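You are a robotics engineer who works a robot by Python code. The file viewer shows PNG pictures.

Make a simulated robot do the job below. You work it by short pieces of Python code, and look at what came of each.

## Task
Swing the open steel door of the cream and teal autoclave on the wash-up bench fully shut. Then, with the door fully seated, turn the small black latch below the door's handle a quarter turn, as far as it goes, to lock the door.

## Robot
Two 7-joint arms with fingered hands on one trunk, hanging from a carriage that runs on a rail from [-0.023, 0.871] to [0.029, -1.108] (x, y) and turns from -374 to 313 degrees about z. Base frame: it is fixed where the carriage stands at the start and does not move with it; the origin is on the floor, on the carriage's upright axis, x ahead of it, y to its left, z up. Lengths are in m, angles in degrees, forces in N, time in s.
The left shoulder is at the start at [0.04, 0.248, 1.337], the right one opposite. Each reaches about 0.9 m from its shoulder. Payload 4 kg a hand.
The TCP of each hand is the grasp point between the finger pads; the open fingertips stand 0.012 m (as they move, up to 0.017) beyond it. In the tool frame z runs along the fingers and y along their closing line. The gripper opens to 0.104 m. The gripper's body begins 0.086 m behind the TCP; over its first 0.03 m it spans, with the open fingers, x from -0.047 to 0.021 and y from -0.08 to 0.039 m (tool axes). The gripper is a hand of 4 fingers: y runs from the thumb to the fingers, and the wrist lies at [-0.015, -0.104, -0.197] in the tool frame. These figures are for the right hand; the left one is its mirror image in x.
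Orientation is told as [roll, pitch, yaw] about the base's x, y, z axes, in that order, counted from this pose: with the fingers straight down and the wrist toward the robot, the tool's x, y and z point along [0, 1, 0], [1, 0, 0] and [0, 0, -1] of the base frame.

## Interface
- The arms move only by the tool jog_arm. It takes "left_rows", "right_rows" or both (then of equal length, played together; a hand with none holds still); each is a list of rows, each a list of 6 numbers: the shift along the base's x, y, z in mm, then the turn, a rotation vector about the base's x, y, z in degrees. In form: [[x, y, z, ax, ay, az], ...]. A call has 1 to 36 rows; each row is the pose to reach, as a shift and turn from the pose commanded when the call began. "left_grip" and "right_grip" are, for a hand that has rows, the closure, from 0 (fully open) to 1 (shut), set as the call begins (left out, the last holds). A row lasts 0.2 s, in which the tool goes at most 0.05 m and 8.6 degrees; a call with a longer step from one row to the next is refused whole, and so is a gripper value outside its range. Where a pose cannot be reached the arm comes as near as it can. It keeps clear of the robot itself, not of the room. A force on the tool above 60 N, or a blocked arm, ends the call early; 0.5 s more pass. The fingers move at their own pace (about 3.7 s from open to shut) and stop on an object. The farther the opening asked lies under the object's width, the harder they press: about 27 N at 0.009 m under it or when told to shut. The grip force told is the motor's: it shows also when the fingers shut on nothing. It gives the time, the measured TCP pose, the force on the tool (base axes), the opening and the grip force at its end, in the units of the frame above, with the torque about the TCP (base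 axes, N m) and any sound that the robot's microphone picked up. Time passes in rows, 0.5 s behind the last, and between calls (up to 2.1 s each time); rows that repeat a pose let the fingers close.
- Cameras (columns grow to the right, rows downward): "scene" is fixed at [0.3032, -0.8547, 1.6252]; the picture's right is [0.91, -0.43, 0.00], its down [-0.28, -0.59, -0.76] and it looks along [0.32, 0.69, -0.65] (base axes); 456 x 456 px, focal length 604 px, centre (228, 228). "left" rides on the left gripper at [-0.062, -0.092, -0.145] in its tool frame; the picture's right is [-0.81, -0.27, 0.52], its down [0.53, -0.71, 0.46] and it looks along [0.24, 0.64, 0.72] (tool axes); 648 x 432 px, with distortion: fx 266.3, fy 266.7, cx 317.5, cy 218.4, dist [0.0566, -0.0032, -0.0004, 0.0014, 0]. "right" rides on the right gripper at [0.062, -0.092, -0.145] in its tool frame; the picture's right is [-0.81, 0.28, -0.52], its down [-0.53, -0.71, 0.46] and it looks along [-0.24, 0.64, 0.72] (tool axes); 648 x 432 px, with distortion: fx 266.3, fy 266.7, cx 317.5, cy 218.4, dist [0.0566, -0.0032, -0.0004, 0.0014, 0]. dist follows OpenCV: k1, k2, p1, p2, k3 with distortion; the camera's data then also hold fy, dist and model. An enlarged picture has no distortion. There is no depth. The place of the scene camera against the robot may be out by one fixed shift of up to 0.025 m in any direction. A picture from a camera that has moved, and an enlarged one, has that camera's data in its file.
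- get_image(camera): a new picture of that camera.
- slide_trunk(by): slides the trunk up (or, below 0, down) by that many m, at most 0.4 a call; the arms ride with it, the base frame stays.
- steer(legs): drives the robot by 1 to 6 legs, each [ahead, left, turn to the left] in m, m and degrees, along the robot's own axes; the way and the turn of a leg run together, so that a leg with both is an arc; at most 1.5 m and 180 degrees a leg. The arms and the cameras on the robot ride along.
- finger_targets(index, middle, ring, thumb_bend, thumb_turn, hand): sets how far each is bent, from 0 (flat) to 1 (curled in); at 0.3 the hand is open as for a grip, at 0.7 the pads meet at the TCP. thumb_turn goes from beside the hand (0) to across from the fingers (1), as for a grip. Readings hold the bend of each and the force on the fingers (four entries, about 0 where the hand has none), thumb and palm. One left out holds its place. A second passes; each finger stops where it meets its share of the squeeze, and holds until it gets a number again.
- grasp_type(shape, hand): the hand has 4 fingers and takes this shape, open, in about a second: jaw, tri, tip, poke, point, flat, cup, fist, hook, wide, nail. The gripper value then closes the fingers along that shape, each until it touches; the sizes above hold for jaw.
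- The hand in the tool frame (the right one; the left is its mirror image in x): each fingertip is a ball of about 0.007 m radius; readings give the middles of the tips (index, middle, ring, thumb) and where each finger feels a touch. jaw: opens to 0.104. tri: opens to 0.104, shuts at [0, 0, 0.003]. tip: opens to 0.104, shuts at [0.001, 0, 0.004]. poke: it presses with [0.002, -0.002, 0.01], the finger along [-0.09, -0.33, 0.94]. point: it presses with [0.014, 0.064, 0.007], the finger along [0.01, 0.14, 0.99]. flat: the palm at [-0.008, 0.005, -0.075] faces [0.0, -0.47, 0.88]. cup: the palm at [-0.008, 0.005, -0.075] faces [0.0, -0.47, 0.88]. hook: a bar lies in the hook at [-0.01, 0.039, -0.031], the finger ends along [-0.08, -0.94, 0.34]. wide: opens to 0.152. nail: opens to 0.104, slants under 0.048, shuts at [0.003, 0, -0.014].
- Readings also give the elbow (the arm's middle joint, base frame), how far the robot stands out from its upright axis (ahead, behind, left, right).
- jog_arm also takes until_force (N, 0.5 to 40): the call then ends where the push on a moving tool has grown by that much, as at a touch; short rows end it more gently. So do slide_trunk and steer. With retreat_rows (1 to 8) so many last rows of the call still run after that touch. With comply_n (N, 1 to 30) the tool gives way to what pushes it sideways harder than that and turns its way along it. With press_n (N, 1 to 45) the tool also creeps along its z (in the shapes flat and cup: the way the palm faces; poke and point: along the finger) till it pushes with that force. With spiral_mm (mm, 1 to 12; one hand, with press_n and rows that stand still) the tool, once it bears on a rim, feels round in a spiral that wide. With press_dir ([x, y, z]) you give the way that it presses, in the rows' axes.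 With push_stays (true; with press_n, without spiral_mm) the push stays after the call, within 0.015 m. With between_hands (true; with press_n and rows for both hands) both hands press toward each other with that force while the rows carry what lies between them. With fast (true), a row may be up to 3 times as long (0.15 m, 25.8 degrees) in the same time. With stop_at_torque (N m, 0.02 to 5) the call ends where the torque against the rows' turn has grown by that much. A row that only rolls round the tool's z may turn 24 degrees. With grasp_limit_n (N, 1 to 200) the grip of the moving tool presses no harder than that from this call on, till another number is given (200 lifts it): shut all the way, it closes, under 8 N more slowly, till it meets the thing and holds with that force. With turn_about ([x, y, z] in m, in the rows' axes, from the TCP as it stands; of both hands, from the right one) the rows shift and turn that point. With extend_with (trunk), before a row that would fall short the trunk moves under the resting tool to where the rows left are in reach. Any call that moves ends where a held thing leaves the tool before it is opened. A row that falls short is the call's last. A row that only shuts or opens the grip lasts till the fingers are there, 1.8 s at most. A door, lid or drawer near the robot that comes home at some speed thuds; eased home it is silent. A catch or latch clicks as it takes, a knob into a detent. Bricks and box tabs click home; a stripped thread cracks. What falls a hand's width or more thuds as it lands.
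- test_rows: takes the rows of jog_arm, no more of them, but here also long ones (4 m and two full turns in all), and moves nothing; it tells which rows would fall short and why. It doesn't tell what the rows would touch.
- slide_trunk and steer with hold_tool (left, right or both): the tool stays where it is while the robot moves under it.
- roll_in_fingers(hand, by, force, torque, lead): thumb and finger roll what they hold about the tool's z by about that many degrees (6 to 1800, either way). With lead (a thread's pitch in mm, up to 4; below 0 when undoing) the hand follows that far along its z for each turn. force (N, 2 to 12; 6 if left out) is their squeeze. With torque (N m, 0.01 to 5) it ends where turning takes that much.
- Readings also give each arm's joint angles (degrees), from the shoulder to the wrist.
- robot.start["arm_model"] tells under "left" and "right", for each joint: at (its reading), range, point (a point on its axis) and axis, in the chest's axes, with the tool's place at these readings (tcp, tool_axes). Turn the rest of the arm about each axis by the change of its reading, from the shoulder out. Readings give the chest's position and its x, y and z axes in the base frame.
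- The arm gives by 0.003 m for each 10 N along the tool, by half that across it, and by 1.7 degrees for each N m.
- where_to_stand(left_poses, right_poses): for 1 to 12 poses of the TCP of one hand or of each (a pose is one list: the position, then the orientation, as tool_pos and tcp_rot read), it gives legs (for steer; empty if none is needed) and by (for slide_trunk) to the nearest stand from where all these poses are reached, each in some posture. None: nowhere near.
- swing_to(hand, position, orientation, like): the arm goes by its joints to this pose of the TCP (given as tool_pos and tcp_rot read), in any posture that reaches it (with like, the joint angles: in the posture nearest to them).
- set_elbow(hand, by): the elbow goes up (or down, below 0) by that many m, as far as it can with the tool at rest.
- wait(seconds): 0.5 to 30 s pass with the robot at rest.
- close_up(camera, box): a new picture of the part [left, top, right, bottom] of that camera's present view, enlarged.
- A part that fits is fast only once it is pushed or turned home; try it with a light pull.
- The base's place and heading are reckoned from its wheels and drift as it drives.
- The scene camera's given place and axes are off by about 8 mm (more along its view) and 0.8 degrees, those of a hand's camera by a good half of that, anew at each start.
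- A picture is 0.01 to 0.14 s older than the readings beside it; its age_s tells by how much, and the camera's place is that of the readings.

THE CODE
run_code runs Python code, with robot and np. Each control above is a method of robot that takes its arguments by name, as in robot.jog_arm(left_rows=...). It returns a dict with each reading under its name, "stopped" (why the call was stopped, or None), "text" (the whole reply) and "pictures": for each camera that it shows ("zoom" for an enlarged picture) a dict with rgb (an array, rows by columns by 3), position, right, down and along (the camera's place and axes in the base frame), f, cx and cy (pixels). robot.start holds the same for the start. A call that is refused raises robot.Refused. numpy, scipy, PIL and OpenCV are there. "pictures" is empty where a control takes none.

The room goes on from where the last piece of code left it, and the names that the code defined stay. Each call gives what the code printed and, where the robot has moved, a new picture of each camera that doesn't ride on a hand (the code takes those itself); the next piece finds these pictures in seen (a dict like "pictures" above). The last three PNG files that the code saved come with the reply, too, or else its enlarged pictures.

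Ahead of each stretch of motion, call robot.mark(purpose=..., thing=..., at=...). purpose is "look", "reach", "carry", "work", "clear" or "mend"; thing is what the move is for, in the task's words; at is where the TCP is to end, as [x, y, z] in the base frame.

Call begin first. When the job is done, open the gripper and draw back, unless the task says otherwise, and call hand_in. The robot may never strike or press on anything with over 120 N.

Request:
begin()

```text
The code runs in /workdir/runs/start0.
t: 0.0
left_tool_pos: [0.5568, -0.0952, 1.2674]
left_tcp_rot: [0.1, 0.0, 0.1]
left_contact_force: [1.2, 0.1, -0.5]
left_ft_torque: [0.0, 0.03, -0.03]
left_opening: 0.1037
left_gripper_force: 0.1
left_shape: jaw
left_bend: [0.3, 0.3, 0.3, 0.3, 0.97]
left_finger forces: [0.1, 0.0, 0.1, 0.0, 0.1, 0.0]
left_fingertips: [[-0.0061, 0.0584, 0.0033], [0.0114, 0.0592, 0.0037], [0.0282, 0.0599, -0.0001], [-0.0005, -0.0587, 0.0016]]
left_joint angles: [85.6, 2.1, -65.3, 84.6, 45.3, -103.2, 67.6]
left_elbow: [0.366, 0.2328, 1.326]
right_tool_pos: [0.4364, -0.4634, 1.2357]
right_tcp_rot: [0.0, 0.0, 0.1]
right_contact_force: [0.1, 0.2, 0.2]
right_ft_torque: [-0.01, 0.0, -0.04]
right_opening: 0.1039
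right_gripper_force: 0.1
right_shape: jaw
right_bend: [0.3, 0.3, 0.3, 0.3, 0.97]
right_finger forces: [0.0, 0.0, 0.0, 0.0, 0.0, 0.0]
right_fingertips: [[0.0058, 0.0581, 0.0033], [-0.0115, 0.0588, 0.0044], [-0.0276, 0.0585, 0.0005], [0.0003, -0.0591, 0.0021]]
right_joint angles: [38.5, 114.5, -33.7, 121.7, 97.2, -51.0, 21.3]
right_elbow: [-0.0132, -0.551, 1.4463]
trunk travel left (down, up): [-0.459, 0.304]
robot x, y, heading: [-0.0007, -0.0005, -0.1]
stands out: [0.632, 0.094, 0.317, 0.625]
chest position: [-0.0002, -0.0001, 1.3374]
chest axes: [[1.0, 0.0, 0.0], [0.0, 1.0, 0.0], [0.0, 0.0, 1.0]]
at 0 s; pictures: scene
```

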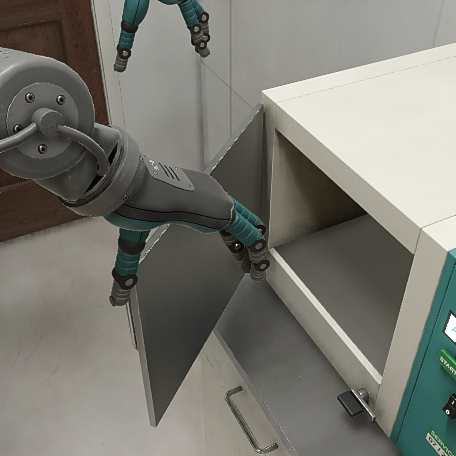

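```python
from PIL import Image
import json
print(robot.start.keys())
P={}
for c in ['scene','left','right']:
    r=robot.get_image(camera=c)
    p=r['pictures'][c]; P[c]=p
    print(c,{k:v for k,v in p.items() if k!='rgb'})
    im=Image.fromarray(p['rgb'])
    im=im.resize((im.width*2,im.height*2),Image.LANCZOS); im.save(f'{c}.png')
print(json.dumps(robot.start['arm_model']))
```

```text
dict_keys(['stopped', 'text', 't', 'left_tool_pos', 'left_tcp_rot', 'left_contact_force', 'left_ft_torque', 'left_opening', 'left_gripper_force', 'left_shape', 'left_bend', 'left_finger forces', 'left_fingertips', 'left_joint angles', 'left_elbow', 'right_tool_pos', 'right_tcp_rot', 'right_contact_force', 'right_ft_torque', 'right_opening', 'right_gripper_force', 'right_shape', 'right_bend', 'right_finger forces', 'right_fingertips', 'right_joint angles', 'right_elbow', 'trunk travel left (down, up)', 'robot x, y, heading', 'stands out', 'chest position', 'chest axes', 'pictures', 'arm_model'])
scene {'position': array([ 0.3032, -0.8547,  1.6252]), 'right': array([ 0.9051, -0.4253,  0.    ]), 'down': array([-0.2767, -0.5889, -0.7594]), 'along': array([ 0.3229,  0.6873, -0.6507]), 'f': 604.0, 'cx': 228.0, 'cy': 228.0, 'age_s': 0.098}
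left {'position': array([ 0.4657, -0.1558,  1.4121]), 'right': array([-0.2744, -0.8107, -0.5172]), 'down': array([-0.7135,  0.5322, -0.4558]), 'along': array([ 0.6447,  0.2438, -0.7245]), 'f': 266.3, 'cx': 317.5, 'cy': 218.4, 'fy': 266.7, 'dist': array([ 0.0566, -0.0032, -0.0004,  0.0014,  0.    ]), 'model': 'radial', 'age_s': 0.049}
right {'position': array([ 0.3448, -0.4006,  1.3814]), 'right': array([ 0.2756, -0.8099,  0.5178]), 'down': array([-0.713 , -0.5335, -0.455 ]), 'along': array([ 0.6447, -0.2438, -0.7244]), 'f': 266.3, 'cx': 317.5, 'cy': 218.4, 'fy': 266.7, 'dist': array([ 0.0566, -0.0032, -0.0004,  0.0014,  0.    ]), 'model': 'radial', 'age_s': 0.036}
{"left": {"at": [85.64, 2.08, -65.29, 84.56, 45.29, -103.2, 67.64], "range": [[-66.0, 170.0], [-23.0, 147.0], [-147.0, 147.0], [2.0, 144.0], [-164.0, 164.0], [-115.0, 115.0], [-172.0, 172.0]], "point": [[0.04, 0.1765, 0.0], [0.04, 0.2483, 0.0], [0.137, 0.2518, -0.0074], [0.3653, 0.2321, -0.0119], [0.4135, 0.1346, 0.0302], [0.4515, -0.0806, 0.127], [0.4846, -0.0805, 0.0831]], "axis": [[0.0, -1.0, 0.0], [0.076, 0.0, 0.9971], [-0.9964, -0.0364, 0.0759], [-0.0539, -0.4178, -0.907], [-0.1589, 0.9003, -0.4053], [-0.7385, -0.3808, -0.5565], [-0.6017, -0.0004, 0.7987]], "slides": [false, false, false, false, false, false, false], "tcp": [0.5559, -0.0955, -0.0702], "tool_axes": [[-0.0006, 1.0, 0.0], [1.0, 0.0006, -0.0002], [-0.0002, 0.0, -1.0]]}, "right": {"at": [38.47, 114.47, -33.74, 121.7, 97.25, -51.0, 21.31], "range": [[-66.0, 170.0], [-23.0, 147.0], [-147.0, 147.0], [2.0, 144.0], [-164.0, 164.0], [-115.0, 115.0], [-172.0, 172.0]], "point": [[0.04, -0.1765, 0.0], [0.04, -0.2483, 0.0], [0.0149, -0.3369, 0.0316], [-0.0139, -0.5507, 0.109], [0.1026, -0.5464, 0.1119], [0.3313, -0.4789, 0.0959], [0.3644, -0.4789, 0.0519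]], "axis": [[0.0, -1.0, 0.0], [-0.7829, 0.0, -0.6221], [-0.2577, -0.9102, 0.3242], [-0.036, 0.3444, 0.9381], [0.9569, 0.2826, -0.067], [0.2904, -0.9316, 0.2186], [0.6017, 0.0001, -0.7987]], "slides": [false, false, false, false, false, false, false], "tcp": [0.4357, -0.4639, -0.1014], "tool_axes": [[-0.0002, 1.0, 0.0], [1.0, 0.0002, -0.0001], [-0.0001, 0.0, -1.0]]}}
at 0 s; pictures: scene.png, left.png, right.png
```

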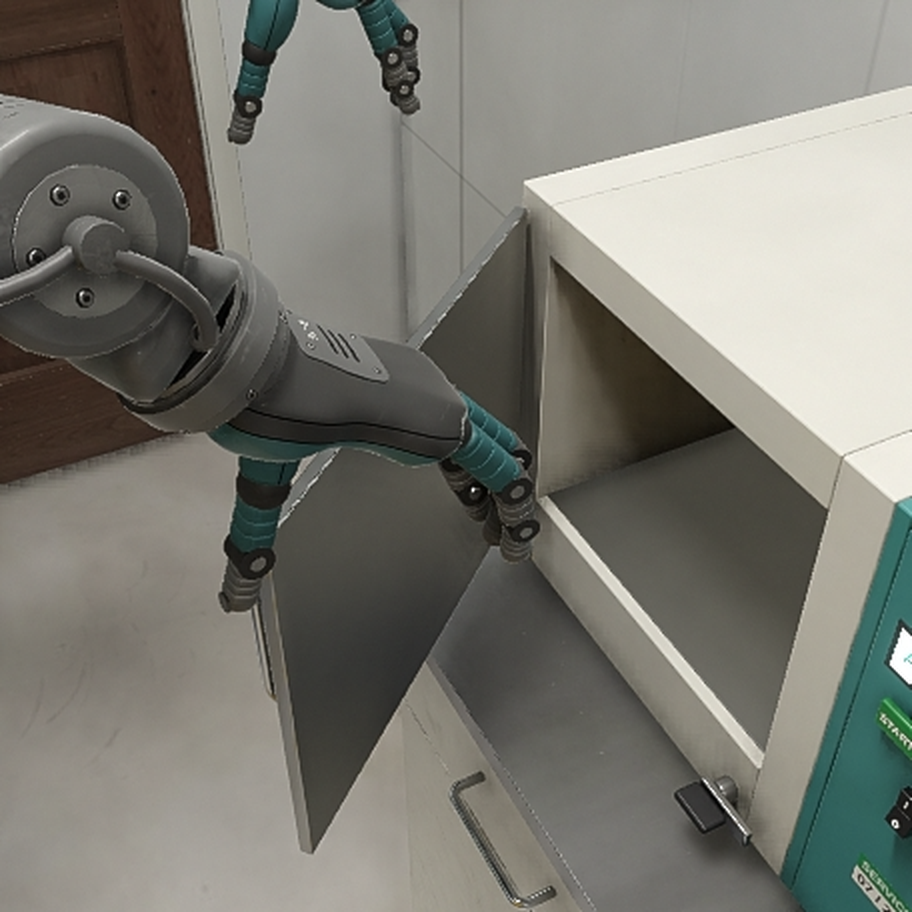

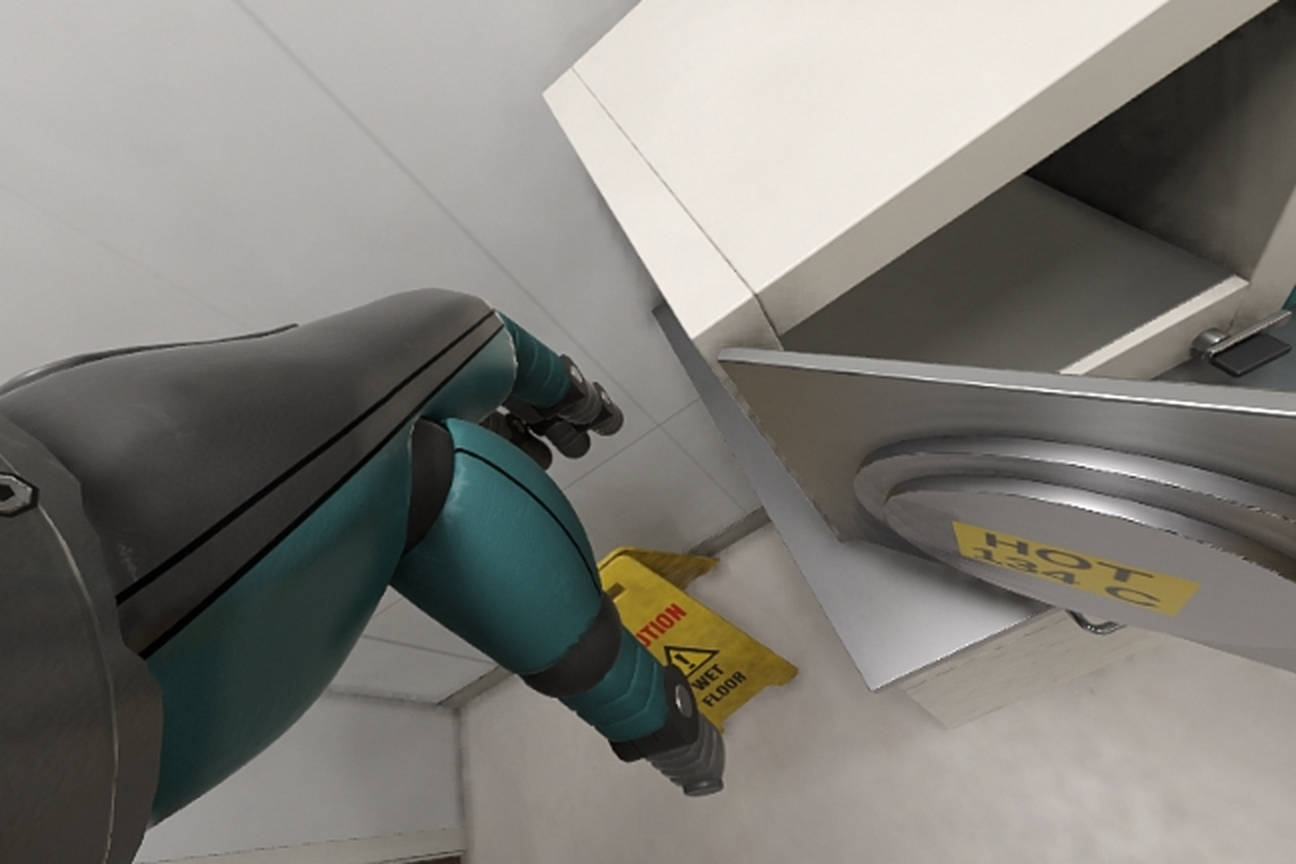

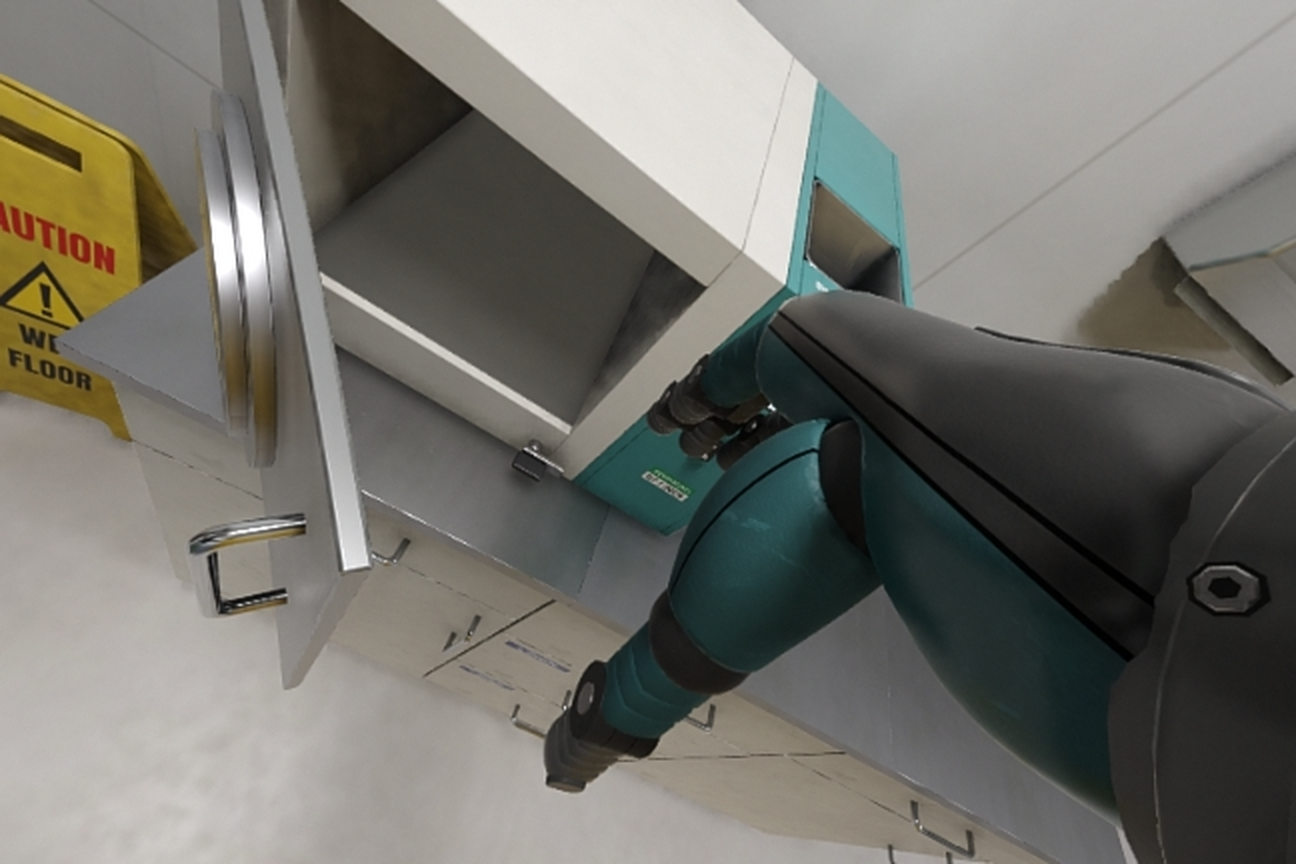

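```python
Z={}
def zoom(name,cam,box):
    r=robot.close_up(camera=cam,box=box)
    p=r['pictures']['zoom']; Z[name]=p
    Image.fromarray(p['rgb']).save(name+'.png')
    print(name,p['rgb'].shape,{k:v for k,v in p.items() if k!='rgb'})
    return p
zoom('s_l','scene',[320,365,400,445])
zoom('l_l','left',[580,140,648,208])
zoom('r_l','right',[240,200,300,260])
```

```text
s_l (456, 456, 3) {'position': array([ 0.3032, -0.8547,  1.6252]), 'right': array([ 0.9051, -0.4253,  0.    ]), 'down': array([-0.2767, -0.5889, -0.7594]), 'along': array([ 0.3229,  0.6873, -0.6507]), 'f': 3442.7, 'cx': -524.4, 'cy': -780.9, 'age_s': 0.098}
l_l (436, 648, 3) {'position': array([ 0.4657, -0.1558,  1.4121]), 'right': array([-0.2744, -0.8107, -0.5172]), 'down': array([-0.7135,  0.5322, -0.4558]), 'along': array([ 0.6447,  0.2438, -0.7245]), 'f': 1795.4, 'cx': -1475.7, 'cy': 500.3, 'age_s': 0.049}
r_l (436, 648, 3) {'position': array([ 0.3448, -0.4006,  1.3814]), 'right': array([ 0.2756, -0.8099,  0.5178]), 'down': array([-0.713 , -0.5335, -0.455 ]), 'along': array([ 0.6447, -0.2438, -0.7244]), 'f': 1940.3, 'cx': 669.0, 'cy': 134.0, 'age_s': 0.036}
at 0 s; pictures: s_l.png, l_l.png, r_l.png
```

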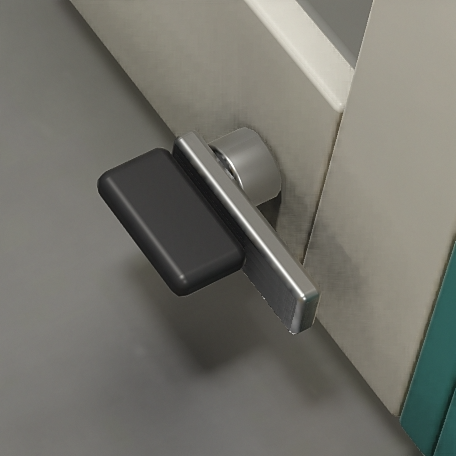

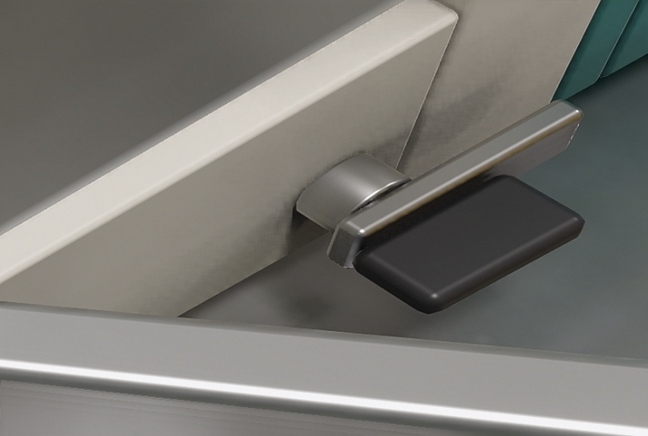

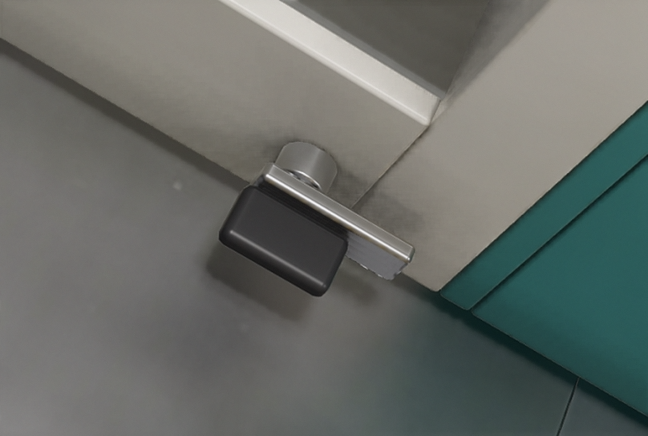

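```python
import cv2
np.set_printoptions(precision=4,suppress=True)
def ray(p,u,v):
    if 'dist' in p:
        K=np.array([[p['f'],0,p['cx']],[0,p['fy'],p['cy']],[0,0,1]])
        x,y=cv2.undistortPoints(np.array([[[u,v]]],float),K,np.array(p['dist']))[0,0]
    else:
        x=(u-p['cx'])/p['f'];y=(v-p['cy'])/p['f']
    d=x*np.array(p['right'])+y*np.array(p['down'])+np.array(p['along'])
    return np.array(p['position']),d/np.linalg.norm(d)
def tri(*obs):
    A=np.zeros((3,3));b=np.zeros(3);rs=[ray(*o) for o in obs]
    for o,d in rs:
        M=np.eye(3)-np.outer(d,d);A+=M;b+=M@o
    X=np.linalg.solve(A,b)
    return X,np.array([np.linalg.norm(np.cross(X-o,d)) for o,d in rs])
def proj(p,X):
    d=np.array(X)-p['position'];c=np.array([d@p['right'],d@p['down'],d@p['along']])
    if 'dist' in p:
        K=np.array([[p['f'],0,p['cx']],[0,p['fy'],p['cy']],[0,0,1]])
        return cv2.projectPoints(c[None],np.zeros(3),np.zeros(3),K,np.array(p['dist']))[0][0,0]
    return np.array([c[0]/c[2]*p['f']+p['cx'],c[1]/c[2]*p['f']+p['cy']])
S,L,R=P['scene'],P['left'],P['right']
print('wing front-left top',tri((Z['s_l'],104,180),(Z['l_l'],434,296),(Z['r_l'],226,231)))
print('wing front-right top',tri((Z['s_l'],184,281),(Z['l_l'],580,219),(Z['r_l'],322,284)))
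print('tongue end top front',tri((Z['s_l'],303,297),(Z['l_l'],578,113),(Z['r_l'],408,260)))
print('tongue start top front',tri((Z['s_l'],179,141),(Z['l_l'],357,232),(Z['r_l'],267,177)))
print('opening corner BR',tri((Z['s_l'],340,109),(Z['l_l'],456,17),(Z['r_l'],428,123)))
print('door top free inner',tri((S,272/2,540/2),(R,370/2,568/2)))
print('door bottom free outer',tri((S,303/2,852/2),(R,284/2,688/2)))
print('body top-left corner',tri((S,525/2,182/2),(L,692/2,342/2)))
print('door top hinge outer',tri((S,515/2,208/2),(L,720/2,360/2)))
print('body top right cream corner',tri((S,897/2,502/2),(R,786/2,287/2)))
print('opening top right',tri((S,828/2,508/2),(R,707/2,288/2)))
print('seam top right',tri((S,842/2,457/2),(R,742/2,251/2)))
print('bench corner',tri((L,873/2,690/2),(R,57/2,340/2)))
zoom('r_h','right',[80,230,200,350])
zoom('s_d','scene',[90,250,270,430])
zoom('s_h','scene',[200,70,320,190])
```

```text
wing front-left top (array([ 0.6652, -0.4576,  0.8649]), array([0.0042, 0.0056, 0.0078]))
wing front-right top (array([ 0.6662, -0.4912,  0.8653]), array([0.0043, 0.0065, 0.0078]))
tongue end top front (array([ 0.6879, -0.5104,  0.8698]), array([0.0037, 0.0062, 0.0068]))
tongue start top front (array([ 0.6871, -0.4588,  0.869 ]), array([0.0036, 0.0053, 0.0069]))
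opening corner BR (array([ 0.7065, -0.4893,  0.9104]), array([0.0038, 0.006 , 0.0073]))
door top free inner (array([ 0.41  , -0.3959,  1.1713]), array([0.0002, 0.0002]))
door bottom free outer (array([ 0.4036, -0.3879,  0.8591]), array([0.0002, 0.0002]))
body top-left corner (array([ 0.6977, -0.1361,  1.1936]), array([0., 0.]))
door top hinge outer (array([ 0.6863, -0.1437,  1.1788]), array([0.0005, 0.0005]))
body top right cream corner (array([ 0.7116, -0.531 ,  1.1977]), array([0.0033, 0.0033]))
opening top right (array([ 0.7113, -0.4876,  1.1572]), array([0.0036, 0.0036]))
seam top right (array([ 0.7104, -0.4882,  1.1973]), array([0.0043, 0.0043]))
bench corner (array([ 0.5623, -0.0899,  0.8455]), array([0.0022, 0.0022]))
r_h (436, 648, 3) {'position': array([ 0.3448, -0.4006,  1.3814]), 'right': array([ 0.2756, -0.8099,  0.5178]), 'down': array([-0.713 , -0.5335, -0.455 ]), 'along': array([ 0.6447, -0.2438, -0.7244]), 'f': 989.5, 'cx': 963.6, 'cy': -41.8, 'age_s': 0.036}
s_d (456, 456, 3) {'position': array([ 0.3032, -0.8547,  1.6252]), 'right': array([ 0.9051, -0.4253,  0.    ]), 'down': array([-0.2767, -0.5889, -0.7594]), 'along': array([ 0.3229,  0.6873, -0.6507]), 'f': 1530.1, 'cx': 349.6, 'cy': -55.7, 'age_s': 0.098}
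s_h (456, 456, 3) {'position': array([ 0.3032, -0.8547,  1.6252]), 'right': array([ 0.9051, -0.4253,  0.    ]), 'down': array([-0.2767, -0.5889, -0.7594]), 'along': array([ 0.3229,  0.6873, -0.6507]), 'f': 2295.1, 'cx': 106.4, 'cy': 600.4, 'age_s': 0.098}
at 0 s; pictures: r_h.png, s_d.png, s_h.png
```

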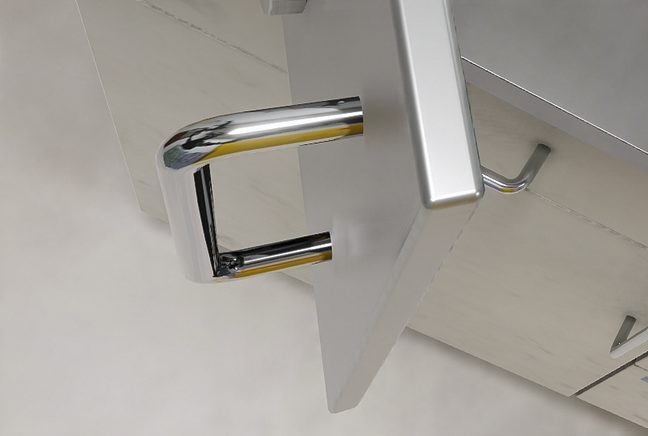

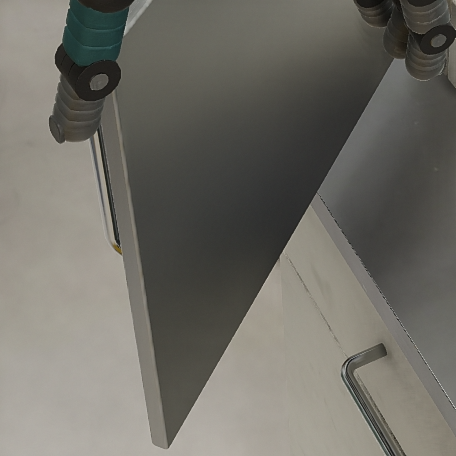

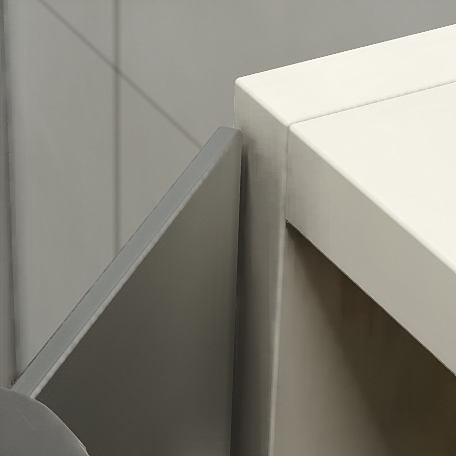

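```python
zoom('l_h','left',[310,120,430,200])
zoom('r_c','right',[330,100,420,160])
zoom('s_c','scene',[376,200,456,280])
```

```text
l_h (436, 648, 3) {'position': array([ 0.4657, -0.1558,  1.4121]), 'right': array([-0.2744, -0.8107, -0.5172]), 'down': array([-0.7135,  0.5322, -0.4558]), 'along': array([ 0.6447,  0.2438, -0.7245]), 'f': 1454.2, 'cx': 40.8, 'cy': 533.7, 'age_s': 0.049}
r_c (436, 648, 3) {'position': array([ 0.3448, -0.4006,  1.3814]), 'right': array([ 0.2756, -0.8099,  0.5178]), 'down': array([-0.713 , -0.5335, -0.455 ]), 'along': array([ 0.6447, -0.2438, -0.7244]), 'f': 1941.5, 'cx': -89.9, 'cy': 854.1, 'age_s': 0.036}
s_c (456, 456, 3) {'position': array([ 0.3032, -0.8547,  1.6252]), 'right': array([ 0.9051, -0.4253,  0.    ]), 'down': array([-0.2767, -0.5889, -0.7594]), 'along': array([ 0.3229,  0.6873, -0.6507]), 'f': 3442.7, 'cx': -843.6, 'cy': 159.6, 'age_s': 0.098}
at 0 s; pictures: l_h.png, r_c.png, s_c.png
```

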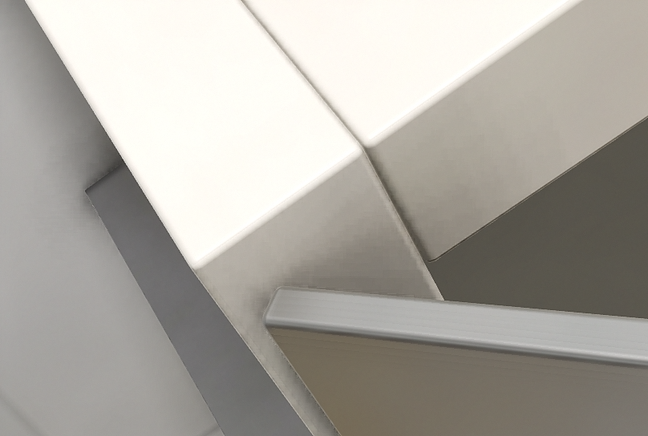

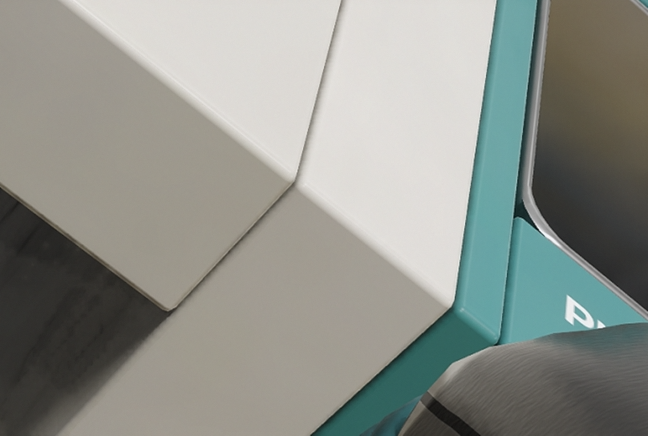

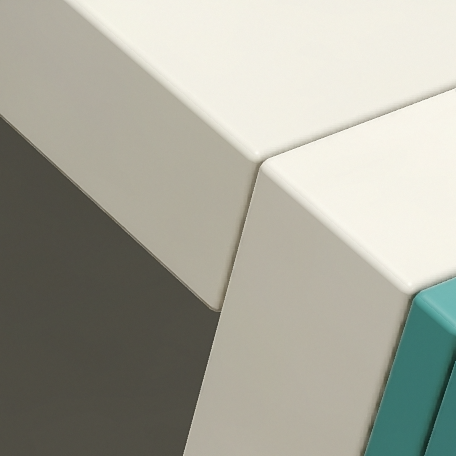

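```python
from scipy.spatial.transform import Rotation as Rot
R0=np.array([[0,1,0],[1,0,0],[0,0,-1]],float).T
def toolR(rpy): return Rot.from_euler('xyz',rpy,degrees=True).as_matrix()@R0
def tips(r,h): return np.array(r[h+'_tool_pos'])+np.array(r[h+'_fingertips'])@toolR(r[h+'_tcp_rot']).T
from PIL import ImageDraw
def overlay(name,pts,out=None,p=None):
    p=p or Z[name];im=Image.fromarray(p['rgb']).copy();d=ImageDraw.Draw(im)
    for i,X in enumerate(pts):
        u,v=proj(p,X);d.ellipse([u-3,v-3,u+3,v+3],outline='red');d.text((u+4,v),str(i),fill='red')
    im.save((out or name)+'.png')
zoom('s_lt','scene',[105,0,225,120]);overlay('s_lt',tips(robot.start,'left'))
zoom('s_rt','scene',[100,190,280,370]);overlay('s_rt',tips(robot.start,'right'))
zoom('l_b','left',[390,230,570,350])
print([proj(Z['s_lt'],x) for x in tips(robot.start,'left')],[proj(Z['s_rt'],x) for x in tips(robot.start,'right')])
```

```text
s_lt (456, 456, 3) {'position': array([ 0.3032, -0.8547,  1.6252]), 'right': array([ 0.9051, -0.4253,  0.    ]), 'down': array([-0.2767, -0.5889, -0.7594]), 'along': array([ 0.3229,  0.6873, -0.6507]), 'f': 2295.1, 'cx': 467.4, 'cy': 866.4, 'age_s': 0.098}
s_rt (456, 456, 3) {'position': array([ 0.3032, -0.8547,  1.6252]), 'right': array([ 0.9051, -0.4253,  0.    ]), 'down': array([-0.2767, -0.5889, -0.7594]), 'along': array([ 0.3229,  0.6873, -0.6507]), 'f': 1530.1, 'cx': 324.3, 'cy': 96.3, 'age_s': 0.098}
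l_b (436, 648, 3) {'position': array([ 0.4657, -0.1558,  1.4121]), 'right': array([-0.2744, -0.8107, -0.5172]), 'down': array([-0.7135,  0.5322, -0.4558]), 'along': array([ 0.6447,  0.2438, -0.7245]), 'f': 984.3, 'cx': -253.0, 'cy': -41.3, 'age_s': 0.049}
[array([365.0516, 178.5046]), array([348.6519, 161.3142]), array([332.7739, 134.7379]), array([ 56.9584, 227.2274])] [array([335.2028, 125.9776]), array([356.5822, 155.1121]), array([375.2181, 174.373 ]), array([ 46.5663, 225.6903])]
at 0 s; pictures: s_lt.png, s_rt.png, l_b.png
```

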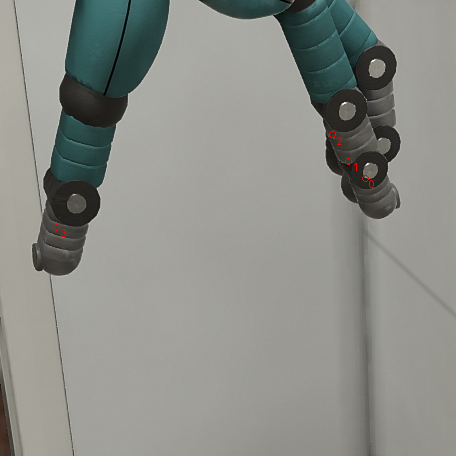

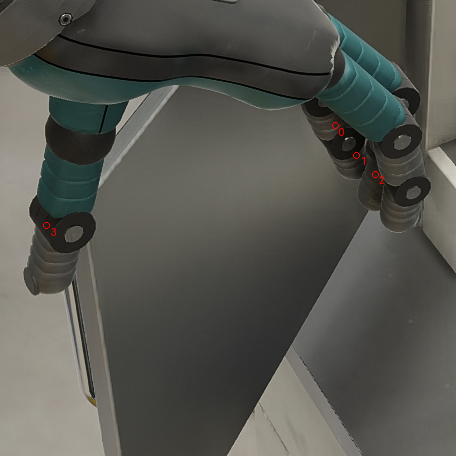

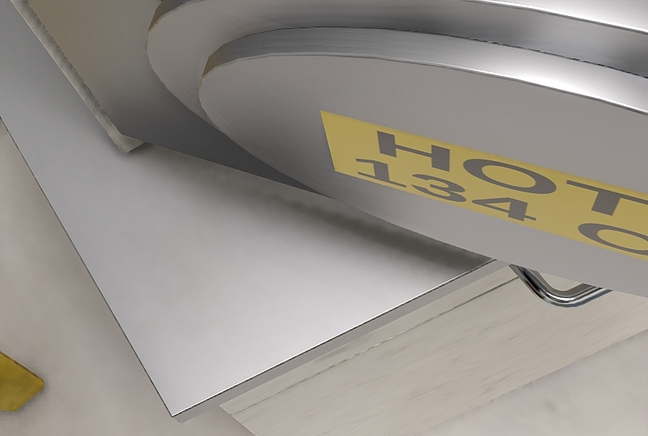

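```python
from scipy.optimize import least_squares
def corr(p,c):
    q=dict(p);Rr=Rot.from_rotvec(c[3:]).as_matrix()
    q['position']=p['position']+c[:3]
    for k in['right','down','along']:q[k]=Rr@p[k]
    return q
Z['s']=S;Z['l']=L;Z['r']=R
init=dict(ox=.70,oy=-.136,oz=1.2,psi=0.0,w=.04,W=.39,t=.04,zb=.92,z0=.86,
 hu=.01,hn=.007,th=.84,Ld=.37,td=.012,zt=1.18,zd=.89,
 wu0=.32,wu1=.355,wn=.045,wz=.875,tu0=.32,tu1=.375,tn=.02,tz=.88,bu=-.04,bn=.13)
keys=list(init)
def model(m):
    u=np.array([np.sin(m['psi']),-np.cos(m['psi']),0]);n=np.array([-np.cos(m['psi']),-np.sin(m['psi']),0]);z=np.array([0,0,1.])
    O=np.array([m['ox'],m['oy'],0])
    B=lambda a,b,c:O+a*u+b*n+c*z
    du=np.cos(m['th'])*u+np.sin(m['th'])*n;dn=-np.sin(m['th'])*u+np.cos(m['th'])*n
    D=lambda a,b,c:B(m['hu'],m['hn'],c)+a*du+b*dn
    return B,D,u,n
TL=tips(robot.start,'left');TR=tips(robot.start,'right')
def obs(m):
    B,D,u,n=model(m);h=m['td']/2
    return [
 (B(0,0,m['oz']),[('s_h',235,80),('l_h',194,268)]),
 (B(m['w'],0,m['oz']),[('s_h',288,124),('l_h',364,149)]),
 (B(m['w'],0,m['oz']-m['t']),[('s_h',285,220),('l_h',428,262)]),
 (B(m['W']-m['w'],0,m['oz']),[('s_c',259,163),('r_c',295,184)]),
 (B(m['W']-m['w'],0,m['oz']-m['t']),[('s_c',219,314),('r_c',171,312)]),
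 (B(m['W'],0,m['oz']),[('s_c',413,294),('r_c',454,306)]),
 (B(m['W']-m['w'],0,m['zb']),[('s_l',341,112),('l_l',460,16),('r_l',429,126)]),
 (B(m['W'],0,m['z0']),[('s_l',399,419),('l_l',553,101),('r_l',438,293)]),
 (B(0,0,m['z0']),[('l_b',125,153)]),
 (B(m['wu0'],m['wn'],m['wz']),[('s_l',104,180),('l_l',434,296),('r_l',226,231)]),
 (B(m['wu1'],m['wn'],m['wz']),[('s_l',184,281),('l_l',580,219),('r_l',322,284)]),
 (B(m['tu1'],m['tn'],m['tz']),[('s_l',303,297),('l_l',578,113),('r_l',408,260)]),
 (B(m['tu0'],m['tn'],m['tz']),[('s_l',179,141),('l_l',357,232),('r_l',267,177)]),
 (D(0,h,m['zt']),[('s_h',219,126),('l_h',264,324)]),
 (D(0,-h,m['zt']),[('s_h',242,129),('l_h',278,286)]),
 (D(m['Ld'],h,m['zt']),[('r_h',424,206)]),
 (D(m['Ld'],-h,m['zt']),[('r_h',484,197)]),
 (D(m['Ld'],h,m['zd']),[('r_h',329,414),('s_d',152,444)]),
 (D(m['Ld'],-h,m['zd']),[('r_h',357,408),('s_d',168,450)]),
 (B(m['bu'],m['bn'],m['z0']),[('l_b',172,416),('r',28.5,170)]),
 (TL[3],[('s_lt',60,256)]),(TL[0],[('s_lt',376,200)]),
 (TR[3],[('s_rt',50,275)]),(TR[2],[('s_rt',399,215)]),
 ]
def res(x):
    m=dict(zip(keys,x[18:]));C={'s':x[:6],'l':x[6:12],'r':x[12:18]};r=[]
    for X,oo in obs(m):
        for nm,a,b in oo:
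            p=corr(Z[nm],C[nm[0]]);dist=np.linalg.norm(X-p['position'])
            r+=list((proj(p,X)-[a,b])/p['f']*((X-p['position'])@p['along'])/0.0008)
    r+=list(x[:3]/.018)+list(x[3:6]/np.radians(.7))
    for k in(6,12): r+=list(x[k:k+3]/.004)+list(x[k+3:k+6]/np.radians(.4))
    return np.array(r)
sol=least_squares(res,np.r_[np.zeros(18),list(init.values())])
x=sol.x;M=dict(zip(keys,x[18:]));C={'s':x[:6],'l':x[6:12],'r':x[12:18]}
sd=np.sqrt(np.diag(np.linalg.inv(sol.jac.T@sol.jac)))
print(sol.cost,len(sol.fun));print({k:(round(M[k],4),round(s,4)) for k,s in zip(keys,sd[18:])})
for k in C:print(k,C[k][:3],np.degrees(C[k][3:]))
print(np.round(sol.fun,1))
B,D,U,N=model(M)
print('hinge',D(0,0,1),'free',D(M['Ld'],0,1),'angle',np.degrees(M['th']),'psi',np.degrees(M['psi']))
print('wing',B((M['wu0']+M['wu1'])/2,M['wn'],M['wz']))
```

```text
23.28643122868086 112
{'ox': (np.float64(0.685), np.float64(0.0021)), 'oy': (np.float64(-0.1422), np.float64(0.0035)), 'oz': (np.float64(1.2093), np.float64(0.0021)), 'psi': (np.float64(0.0279), np.float64(0.0028)), 'w': (np.float64(0.0404), np.float64(0.0005)), 'W': (np.float64(0.3795), np.float64(0.0024)), 't': (np.float64(0.0382), np.float64(0.0007)), 'zb': (np.float64(0.9325), np.float64(0.0039)), 'z0': (np.float64(0.8597), np.float64(0.0045)), 'hu': (np.float64(0.0092), np.float64(0.0007)), 'hn': (np.float64(0.0068), np.float64(0.0009)), 'th': (np.float64(0.8855), np.float64(0.0032)), 'Ld': (np.float64(0.3662), np.float64(0.0027)), 'td': (np.float64(0.0091), np.float64(0.0005)), 'zt': (np.float64(1.1953), np.float64(0.0023)), 'zd': (np.float64(0.9055), np.float64(0.0042)), 'wu0': (np.float64(0.3065), np.float64(0.002)), 'wu1': (np.float64(0.3387), np.float64(0.0022)), 'wn': (np.float64(0.039), np.float64(0.0006)), 'wz': (np.float64(0.8909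), np.float64(0.0042)), 'tu0': (np.float64(0.3081), np.float64(0.002)), 'tu1': (np.float64(0.3575), np.float64(0.0023)), 'tn': (np.float64(0.0182), np.float64(0.0006)), 'tz': (np.float64(0.8945), np.float64(0.0042)), 'bu': (np.float64(-0.0482), np.float64(0.0011)), 'bn': (np.float64(0.1219), np.float64(0.0013))}
s [ 0.007   0.0256 -0.0049] [ 0.2625  0.37   -0.1682]
l [ 0.0067 -0.005  -0.0028] [-0.2473  0.2884  0.2422]
r [ 0.0018  0.0024 -0.0004] [-0.0022  0.0769 -0.3739]
[-0.1 -0.1 -1.3  0.4  0.6  1.3  0.2 -0.9 -0.1 -0.8  0.1  0.4 -0.1 -0.5
 -0.4 -0.5 -0.2 -0.1 -0.3  0.5  0.1 -0.  -0.5  0.1  0.3  0.7  0.6 -0.8
 -0.1  0.6  0.2  0.2 -0.7  0.8  0.4 -0.2  0.6  0.2  0.4 -1.1 -0.2  0.9
  1.1  0.8 -0.4 -0.5 -0.6  0.3  0.9  1.1  0.3  0.3 -0.3 -0.4 -0.2 -0.3
  0.4 -0.4  0.7  0.4 -0.6  0.2 -0.1 -0.1 -0.7 -0.3 -0.4  0.6  0.3 -0.3
 -0.2  0.1 -0.5 -0.4  0.7  0.1 -0.5  0.2  0.6 -1.  -0.9  0.4  1.5 -1.
 -0.9 -1.1  0.2 -0.8  0.1  0.2  1.6 -0.2 -1.5  0.8  0.4  1.4 -0.3  0.4
  0.5 -0.2  1.7 -1.3 -0.7 -0.6  0.7  0.6  0.5  0.6 -0.1 -0.   0.2 -0.9]
hinge [ 0.6785 -0.1516  1.    ] free [ 0.4016 -0.3912  1.    ] angle 50.733398454670166 psi 1.5965816209247605
wing [ 0.6551 -0.4658  0.8909]
at 0 s; pictures: none, as the robot has not moved
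```

```python
def boxedges(F,a,b,c):
    E=[]
    for j in b:
        for k in c:E.append([F(a[0],j,k),F(a[1],j,k)])
    for i in a:
        for k in c:E.append([F(i,b[0],k),F(i,b[1],k)])
        for j in b:E.append([F(i,j,c[0]),F(i,j,c[1])])
    return E
LT=dict(u=0.3175,z=0.8875,w0=-0.0135,w1=0.0235,wt=0.005,wn0=0.0195,wn1=0.0405,t0=-0.0105,t1=0.041,tw=0.008,tn0=0.0138,tn1=0.0192,hr=0.008,hl=0.011)
def latch_lines(a=0,LT=LT):
    F=lambda r,n,s:B(LT['u']+r*np.cos(a)-s*np.sin(a),n,LT['z']+r*np.sin(a)+s*np.cos(a))
    E=[(e,'red') for e in boxedges(F,(LT['w0'],LT['w1']),(LT['wn0'],LT['wn1']),(-LT['wt'],LT['wt']))]
    E+=[(e,'yellow') for e in boxedges(F,(LT['t0'],LT['t1']),(LT['tn0'],LT['tn1']),(-LT['tw'],LT['tw']))]
    for n in(0,LT['hl']):E.append(([F(LT['hr']*np.cos(t),n,LT['hr']*np.sin(t)) for t in np.linspace(0,2*np.pi,30)],'cyan'))
    return E
def draw(p,E,out,sc=2,crop=None):
    im=Image.fromarray(p['rgb']);im=im.resize((im.width*sc,im.height*sc),Image.LANCZOS);d=ImageDraw.Draw(im)
    for pts,col in E:d.line([tuple(proj(p,X)*sc) for X in pts],fill=col)
    if crop: im=im.crop([c*sc for c in crop])
    im.save(out+'.png')
draw(corr(Z['s_l'],C['s']),latch_lines(),'a',3,(70,90,350,360))
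draw(corr(Z['l_l'],C['l']),latch_lines(),'b',3,(270,70,610,340))
draw(corr(Z['r_l'],C['r']),latch_lines(),'c',4,(190,120,440,320))
```

```text
at 0 s; pictures: a.png, b.png, c.png
```

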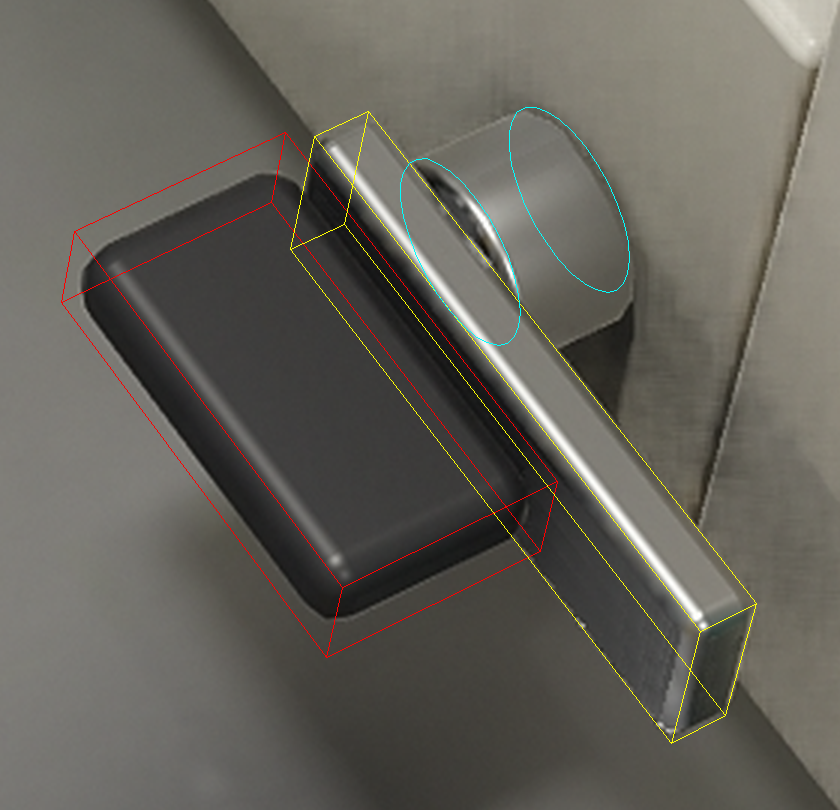

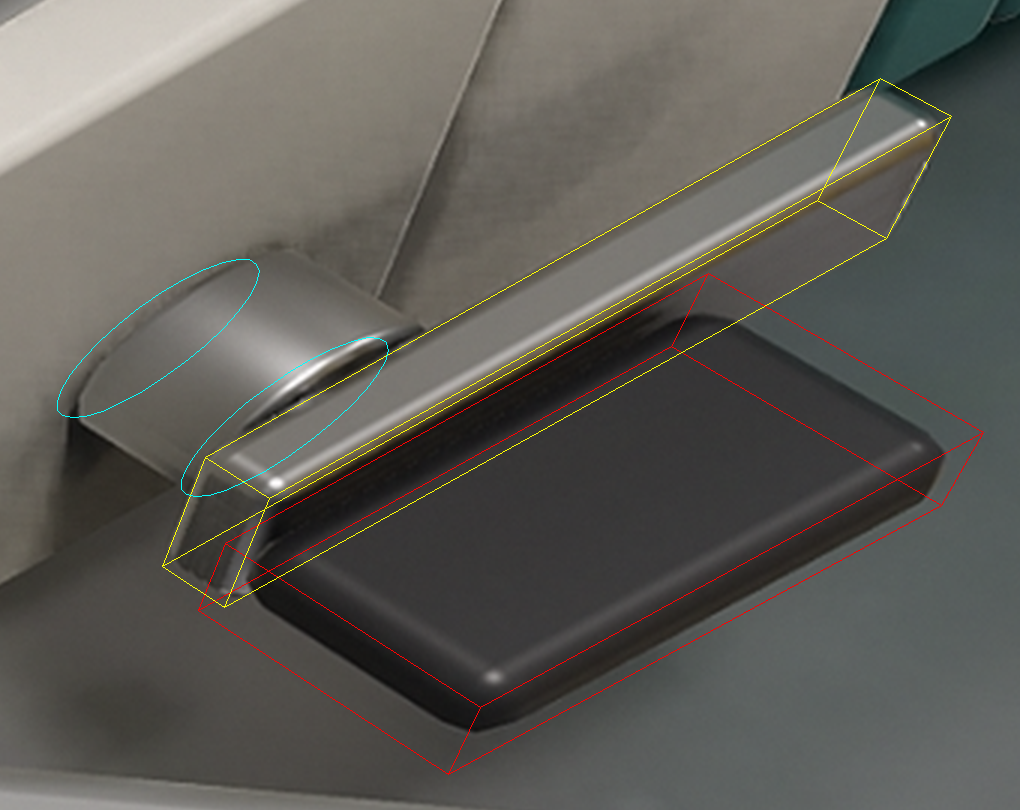

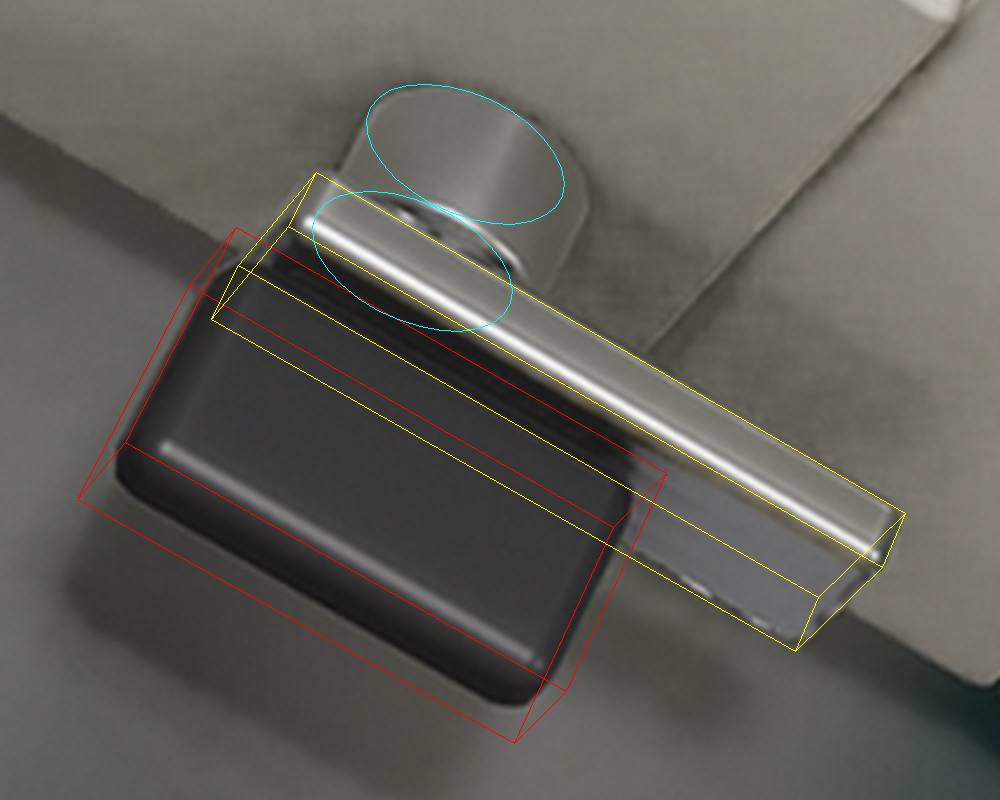

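```python
LT.update(u=0.319,w0=-0.0145,w1=0.0215,t0=-0.012,t1=0.039,hr=0.009)
def fitpts(fn,x0):
    def r(x):
        out=[]
        for X,nm,a,b in fn(x): out+=list(proj(corr(Z[nm],C[nm[0]]),X)-[a,b])
        return out
    s=least_squares(r,x0);return s.x,s.fun
h=M['td']/2
hx,f=fitpts(lambda x:[(D(x[0],h,x[2]),'r_h',362,116),(D(x[0],h,x[3]),'r_h',331,246),(D(x[0],x[1],x[2]),'r_h',174,142),(D(x[0],x[1],x[3]),'r_h',199,271),(D(x[0],x[1],x[3]),'s_d',113,250)],[.33,.05,1.1,1.0])
print('handle a,standoff,ztop,zbot',hx,f)
def rpy_of(Rm): return Rot.from_matrix(Rm@R0.T).as_euler('xyz',degrees=True)
def orient(yaw,down,roll):
    # tool z: heading yaw, 'down' degrees below horizontal; roll about tool z from palm-down
    return Rot.from_euler('z',yaw,degrees=True).as_matrix()@Rot.from_euler('y',-(90-down),degrees=True).as_matrix()@R0@Rot.from_euler('z',roll,degrees=True).as_matrix()
AM=robot.start['arm_model']
def fk(h,q,chest):
    a=AM[h];Rm=np.eye(3);t=np.zeros(3);pts=[]
    for i in range(7):
        p=np.array(a['point'][i]);pts.append(Rm@p+t+chest)
        Ri=Rot.from_rotvec(np.array(a['axis'][i])*np.radians(q[i]-a['at'][i])).as_matrix()
        t=t+Rm@(p-Ri@p);Rm=Rm@Ri
    return Rm@np.array(a['tcp'])+t+chest,Rm@np.array(a['tool_axes']).T,np.array(pts)
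def ik(h,p,Rm,chest,q0):
    rg=np.array(AM[h]['range'])
    def r(q):
        pp,RR,_=fk(h,q,chest)
        return np.r_[(pp-p)*1000,np.degrees(Rot.from_matrix(RR@Rm.T).as_rotvec())*3,(q-q0)*0.01]
    s=least_squares(r,np.clip(q0,rg[:,0]+2.1,rg[:,1]-2.1),bounds=(rg[:,0]+2,rg[:,1]-2));return s.x,np.linalg.norm(s.fun[:6])
tipR=np.array([0.014,0.063,0.0])
for d in(0.0,0.25,0.32):
  chest=np.array([0.026*d,-d,1.337])
  for o in[(0,25,-90),(-10,25,-90),(0,25,-110),(0,25,-75),(10,20,-135),(20,15,-180)]:
    Rm=orient(*o);T=B(LT['u']+.016,.031,LT['z']-.014);p=T-Rm@tipR
    q=np.array(AM['right']['at']);p0,Rs,_=fk('right',q,chest);rv=Rot.from_matrix(Rm@Rs.T).as_rotvec();em=0
    for s in np.linspace(0,1,9)[1:]:
        q,e=ik('right',p0+(p-p0)*s,Rot.from_rotvec(rv*s).as_matrix()@Rs,chest,q);em=max(e,em)
    pts=fk('right',q,chest)[2]
    print(d,o,'turn',round(np.degrees(np.linalg.norm(rv))),np.round(q),round(e,1),round(em,1),'elbow',pts[3].round(2),'wrist',pts[5].round(3),'cam',(p+Rm@[.062,-.092,-.145]).round(3))
```

```text
handle a,standoff,ztop,zbot [0.3251 0.0383 1.1263 1.0023] [-1.8203 -0.4852  0.2569 -0.1895 -0.1804  0.113   0.0663  2.3614  2.3395
 -1.6547]
0.0 (0, 25, -90) turn 107 [  35.   32.   11.   31.   90.  -65. -170.] 24.9 24.9 elbow [ 0.22 -0.43  1.13] wrist [ 0.488 -0.619  1.008] cam [ 0.512 -0.633  0.891]
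0.0 (-10, 25, -90) turn 100 [  29.   29.   17.   37.   90.  -61. -170.] 4.5 4.5 elbow [ 0.2  -0.41  1.11] wrist [ 0.47  -0.61   0.988] cam [ 0.487 -0.604  0.891]
0.0 (0, 25, -110) turn 122 [  34.   38.   -7.   40.   90.  -61. -170.] 22.6 22.6 elbow [ 0.21 -0.44  1.14] wrist [ 0.515 -0.6    1.053] cam [ 0.535 -0.64   0.942]
0.0 (0, 25, -75) turn 96 [ 49.  39. -93.  10.  27.  64.  -8.] 21.5 21.5 elbow [ 0.24 -0.43  1.16] wrist [ 0.464 -0.621  0.96 ] cam [ 0.495 -0.615  0.856]
0.0 (10, 20, -135) turn 151 [  37.   49.  -35.   57.   90.  -51. -170.] 43.3 43.3 elbow [ 0.2  -0.48  1.17] wrist [ 0.535 -0.543  1.098] cam [ 0.58  -0.638  0.994]
0.0 (20, 15, -180) turn 164 [ 31.  52. -37.  68.  75. -44. 155.] 0.0 0.0 elbow [ 0.17 -0.49  1.17] wrist [ 0.515 -0.501  1.086] cam [ 0.586 -0.557  1.061]
0.25 (0, 25, -90) turn 107 [ 42.  50. -73.  69.   5.  20. -19.] 0.0 0.0 elbow [ 0.21 -0.73  1.17] wrist [ 0.497 -0.645  0.983] cam [ 0.512 -0.633  0.891]
0.25 (-10, 25, -90) turn 100 [ 27.  48. -53.  78. -10.   6. -12.] 0.0 0.0 elbow [ 0.17 -0.72  1.13] wrist [ 0.47  -0.614  0.983] cam [ 0.487 -0.604  0.891]
0.25 (0, 25, -110) turn 122 [  32.   45.  -48.   74.  101.  -27. -145.] 0.0 0.0 elbow [ 0.19 -0.71  1.14] wrist [ 0.52  -0.625  1.033] cam [ 0.535 -0.64   0.942]
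0.25 (0, 25, -75) turn 96 [ 20.  38. -38.  65. -23.  27.  -1.] 0.0 0.0 elbow [ 0.16 -0.68  1.1 ] wrist [ 0.478 -0.647  0.943] cam [ 0.495 -0.615  0.856]
0.25 (10, 20, -135) turn 151 [  41.   45.  -56.   75.   88.  -35. -155.] 0.0 0.0 elbow [ 0.22 -0.71  1.16] wrist [ 0.545 -0.598  1.072] cam [ 0.58  -0.638  0.994]
0.25 (20, 15, -180) turn 164 [ 17.  12. -11.  87.  21. -65. 170.] 0.0 0.0 elbow [ 0.17 -0.56  1.04] wrist [ 0.515 -0.501  1.086] cam [ 0.586 -0.557  1.061]
0.32 (0, 25, -90) turn 107 [ 39.  45. -69.  74.  -0.  11. -18.] 0.0 0.0 elbow [ 0.21 -0.78  1.15] wrist [ 0.497 -0.645  0.983] cam [ 0.512 -0.633  0.891]
0.32 (-10, 25, -90) turn 100 [ 27.  42. -55.  81. -15.  -2.  -9.] 0.0 0.0 elbow [ 0.18 -0.77  1.12] wrist [ 0.47  -0.614  0.983] cam [ 0.487 -0.604  0.891]
0.32 (0, 25, -110) turn 122 [  70.   45. -110.   78.   46.    5.  -56.] 0.0 0.0 elbow [ 0.28 -0.78  1.24] wrist [ 0.52  -0.625  1.033] cam [ 0.535 -0.64   0.942]
0.32 (0, 25, -75) turn 96 [ 20.  34. -39.  70. -26.  19.  -1.] 0.0 0.0 elbow [ 0.16 -0.73  1.08] wrist [ 0.478 -0.647  0.943] cam [ 0.495 -0.615  0.856]
0.32 (10, 20, -135) turn 151 [  47.   42.  -67.   78.   78.  -30. -139.] 0.0 0.0 elbow [ 0.25 -0.76  1.17] wrist [ 0.545 -0.598  1.072] cam [ 0.58  -0.638  0.994]
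0.32 (20, 15, -180) turn 164 [ 17.   0. -10.  87.  10. -66. 170.] 0.0 0.0 elbow [ 0.17 -0.56  1.04] wrist [ 0.515 -0.501  1.086] cam [ 0.586 -0.557  1.061]
at 0 s; pictures: none, as the robot has not moved
```

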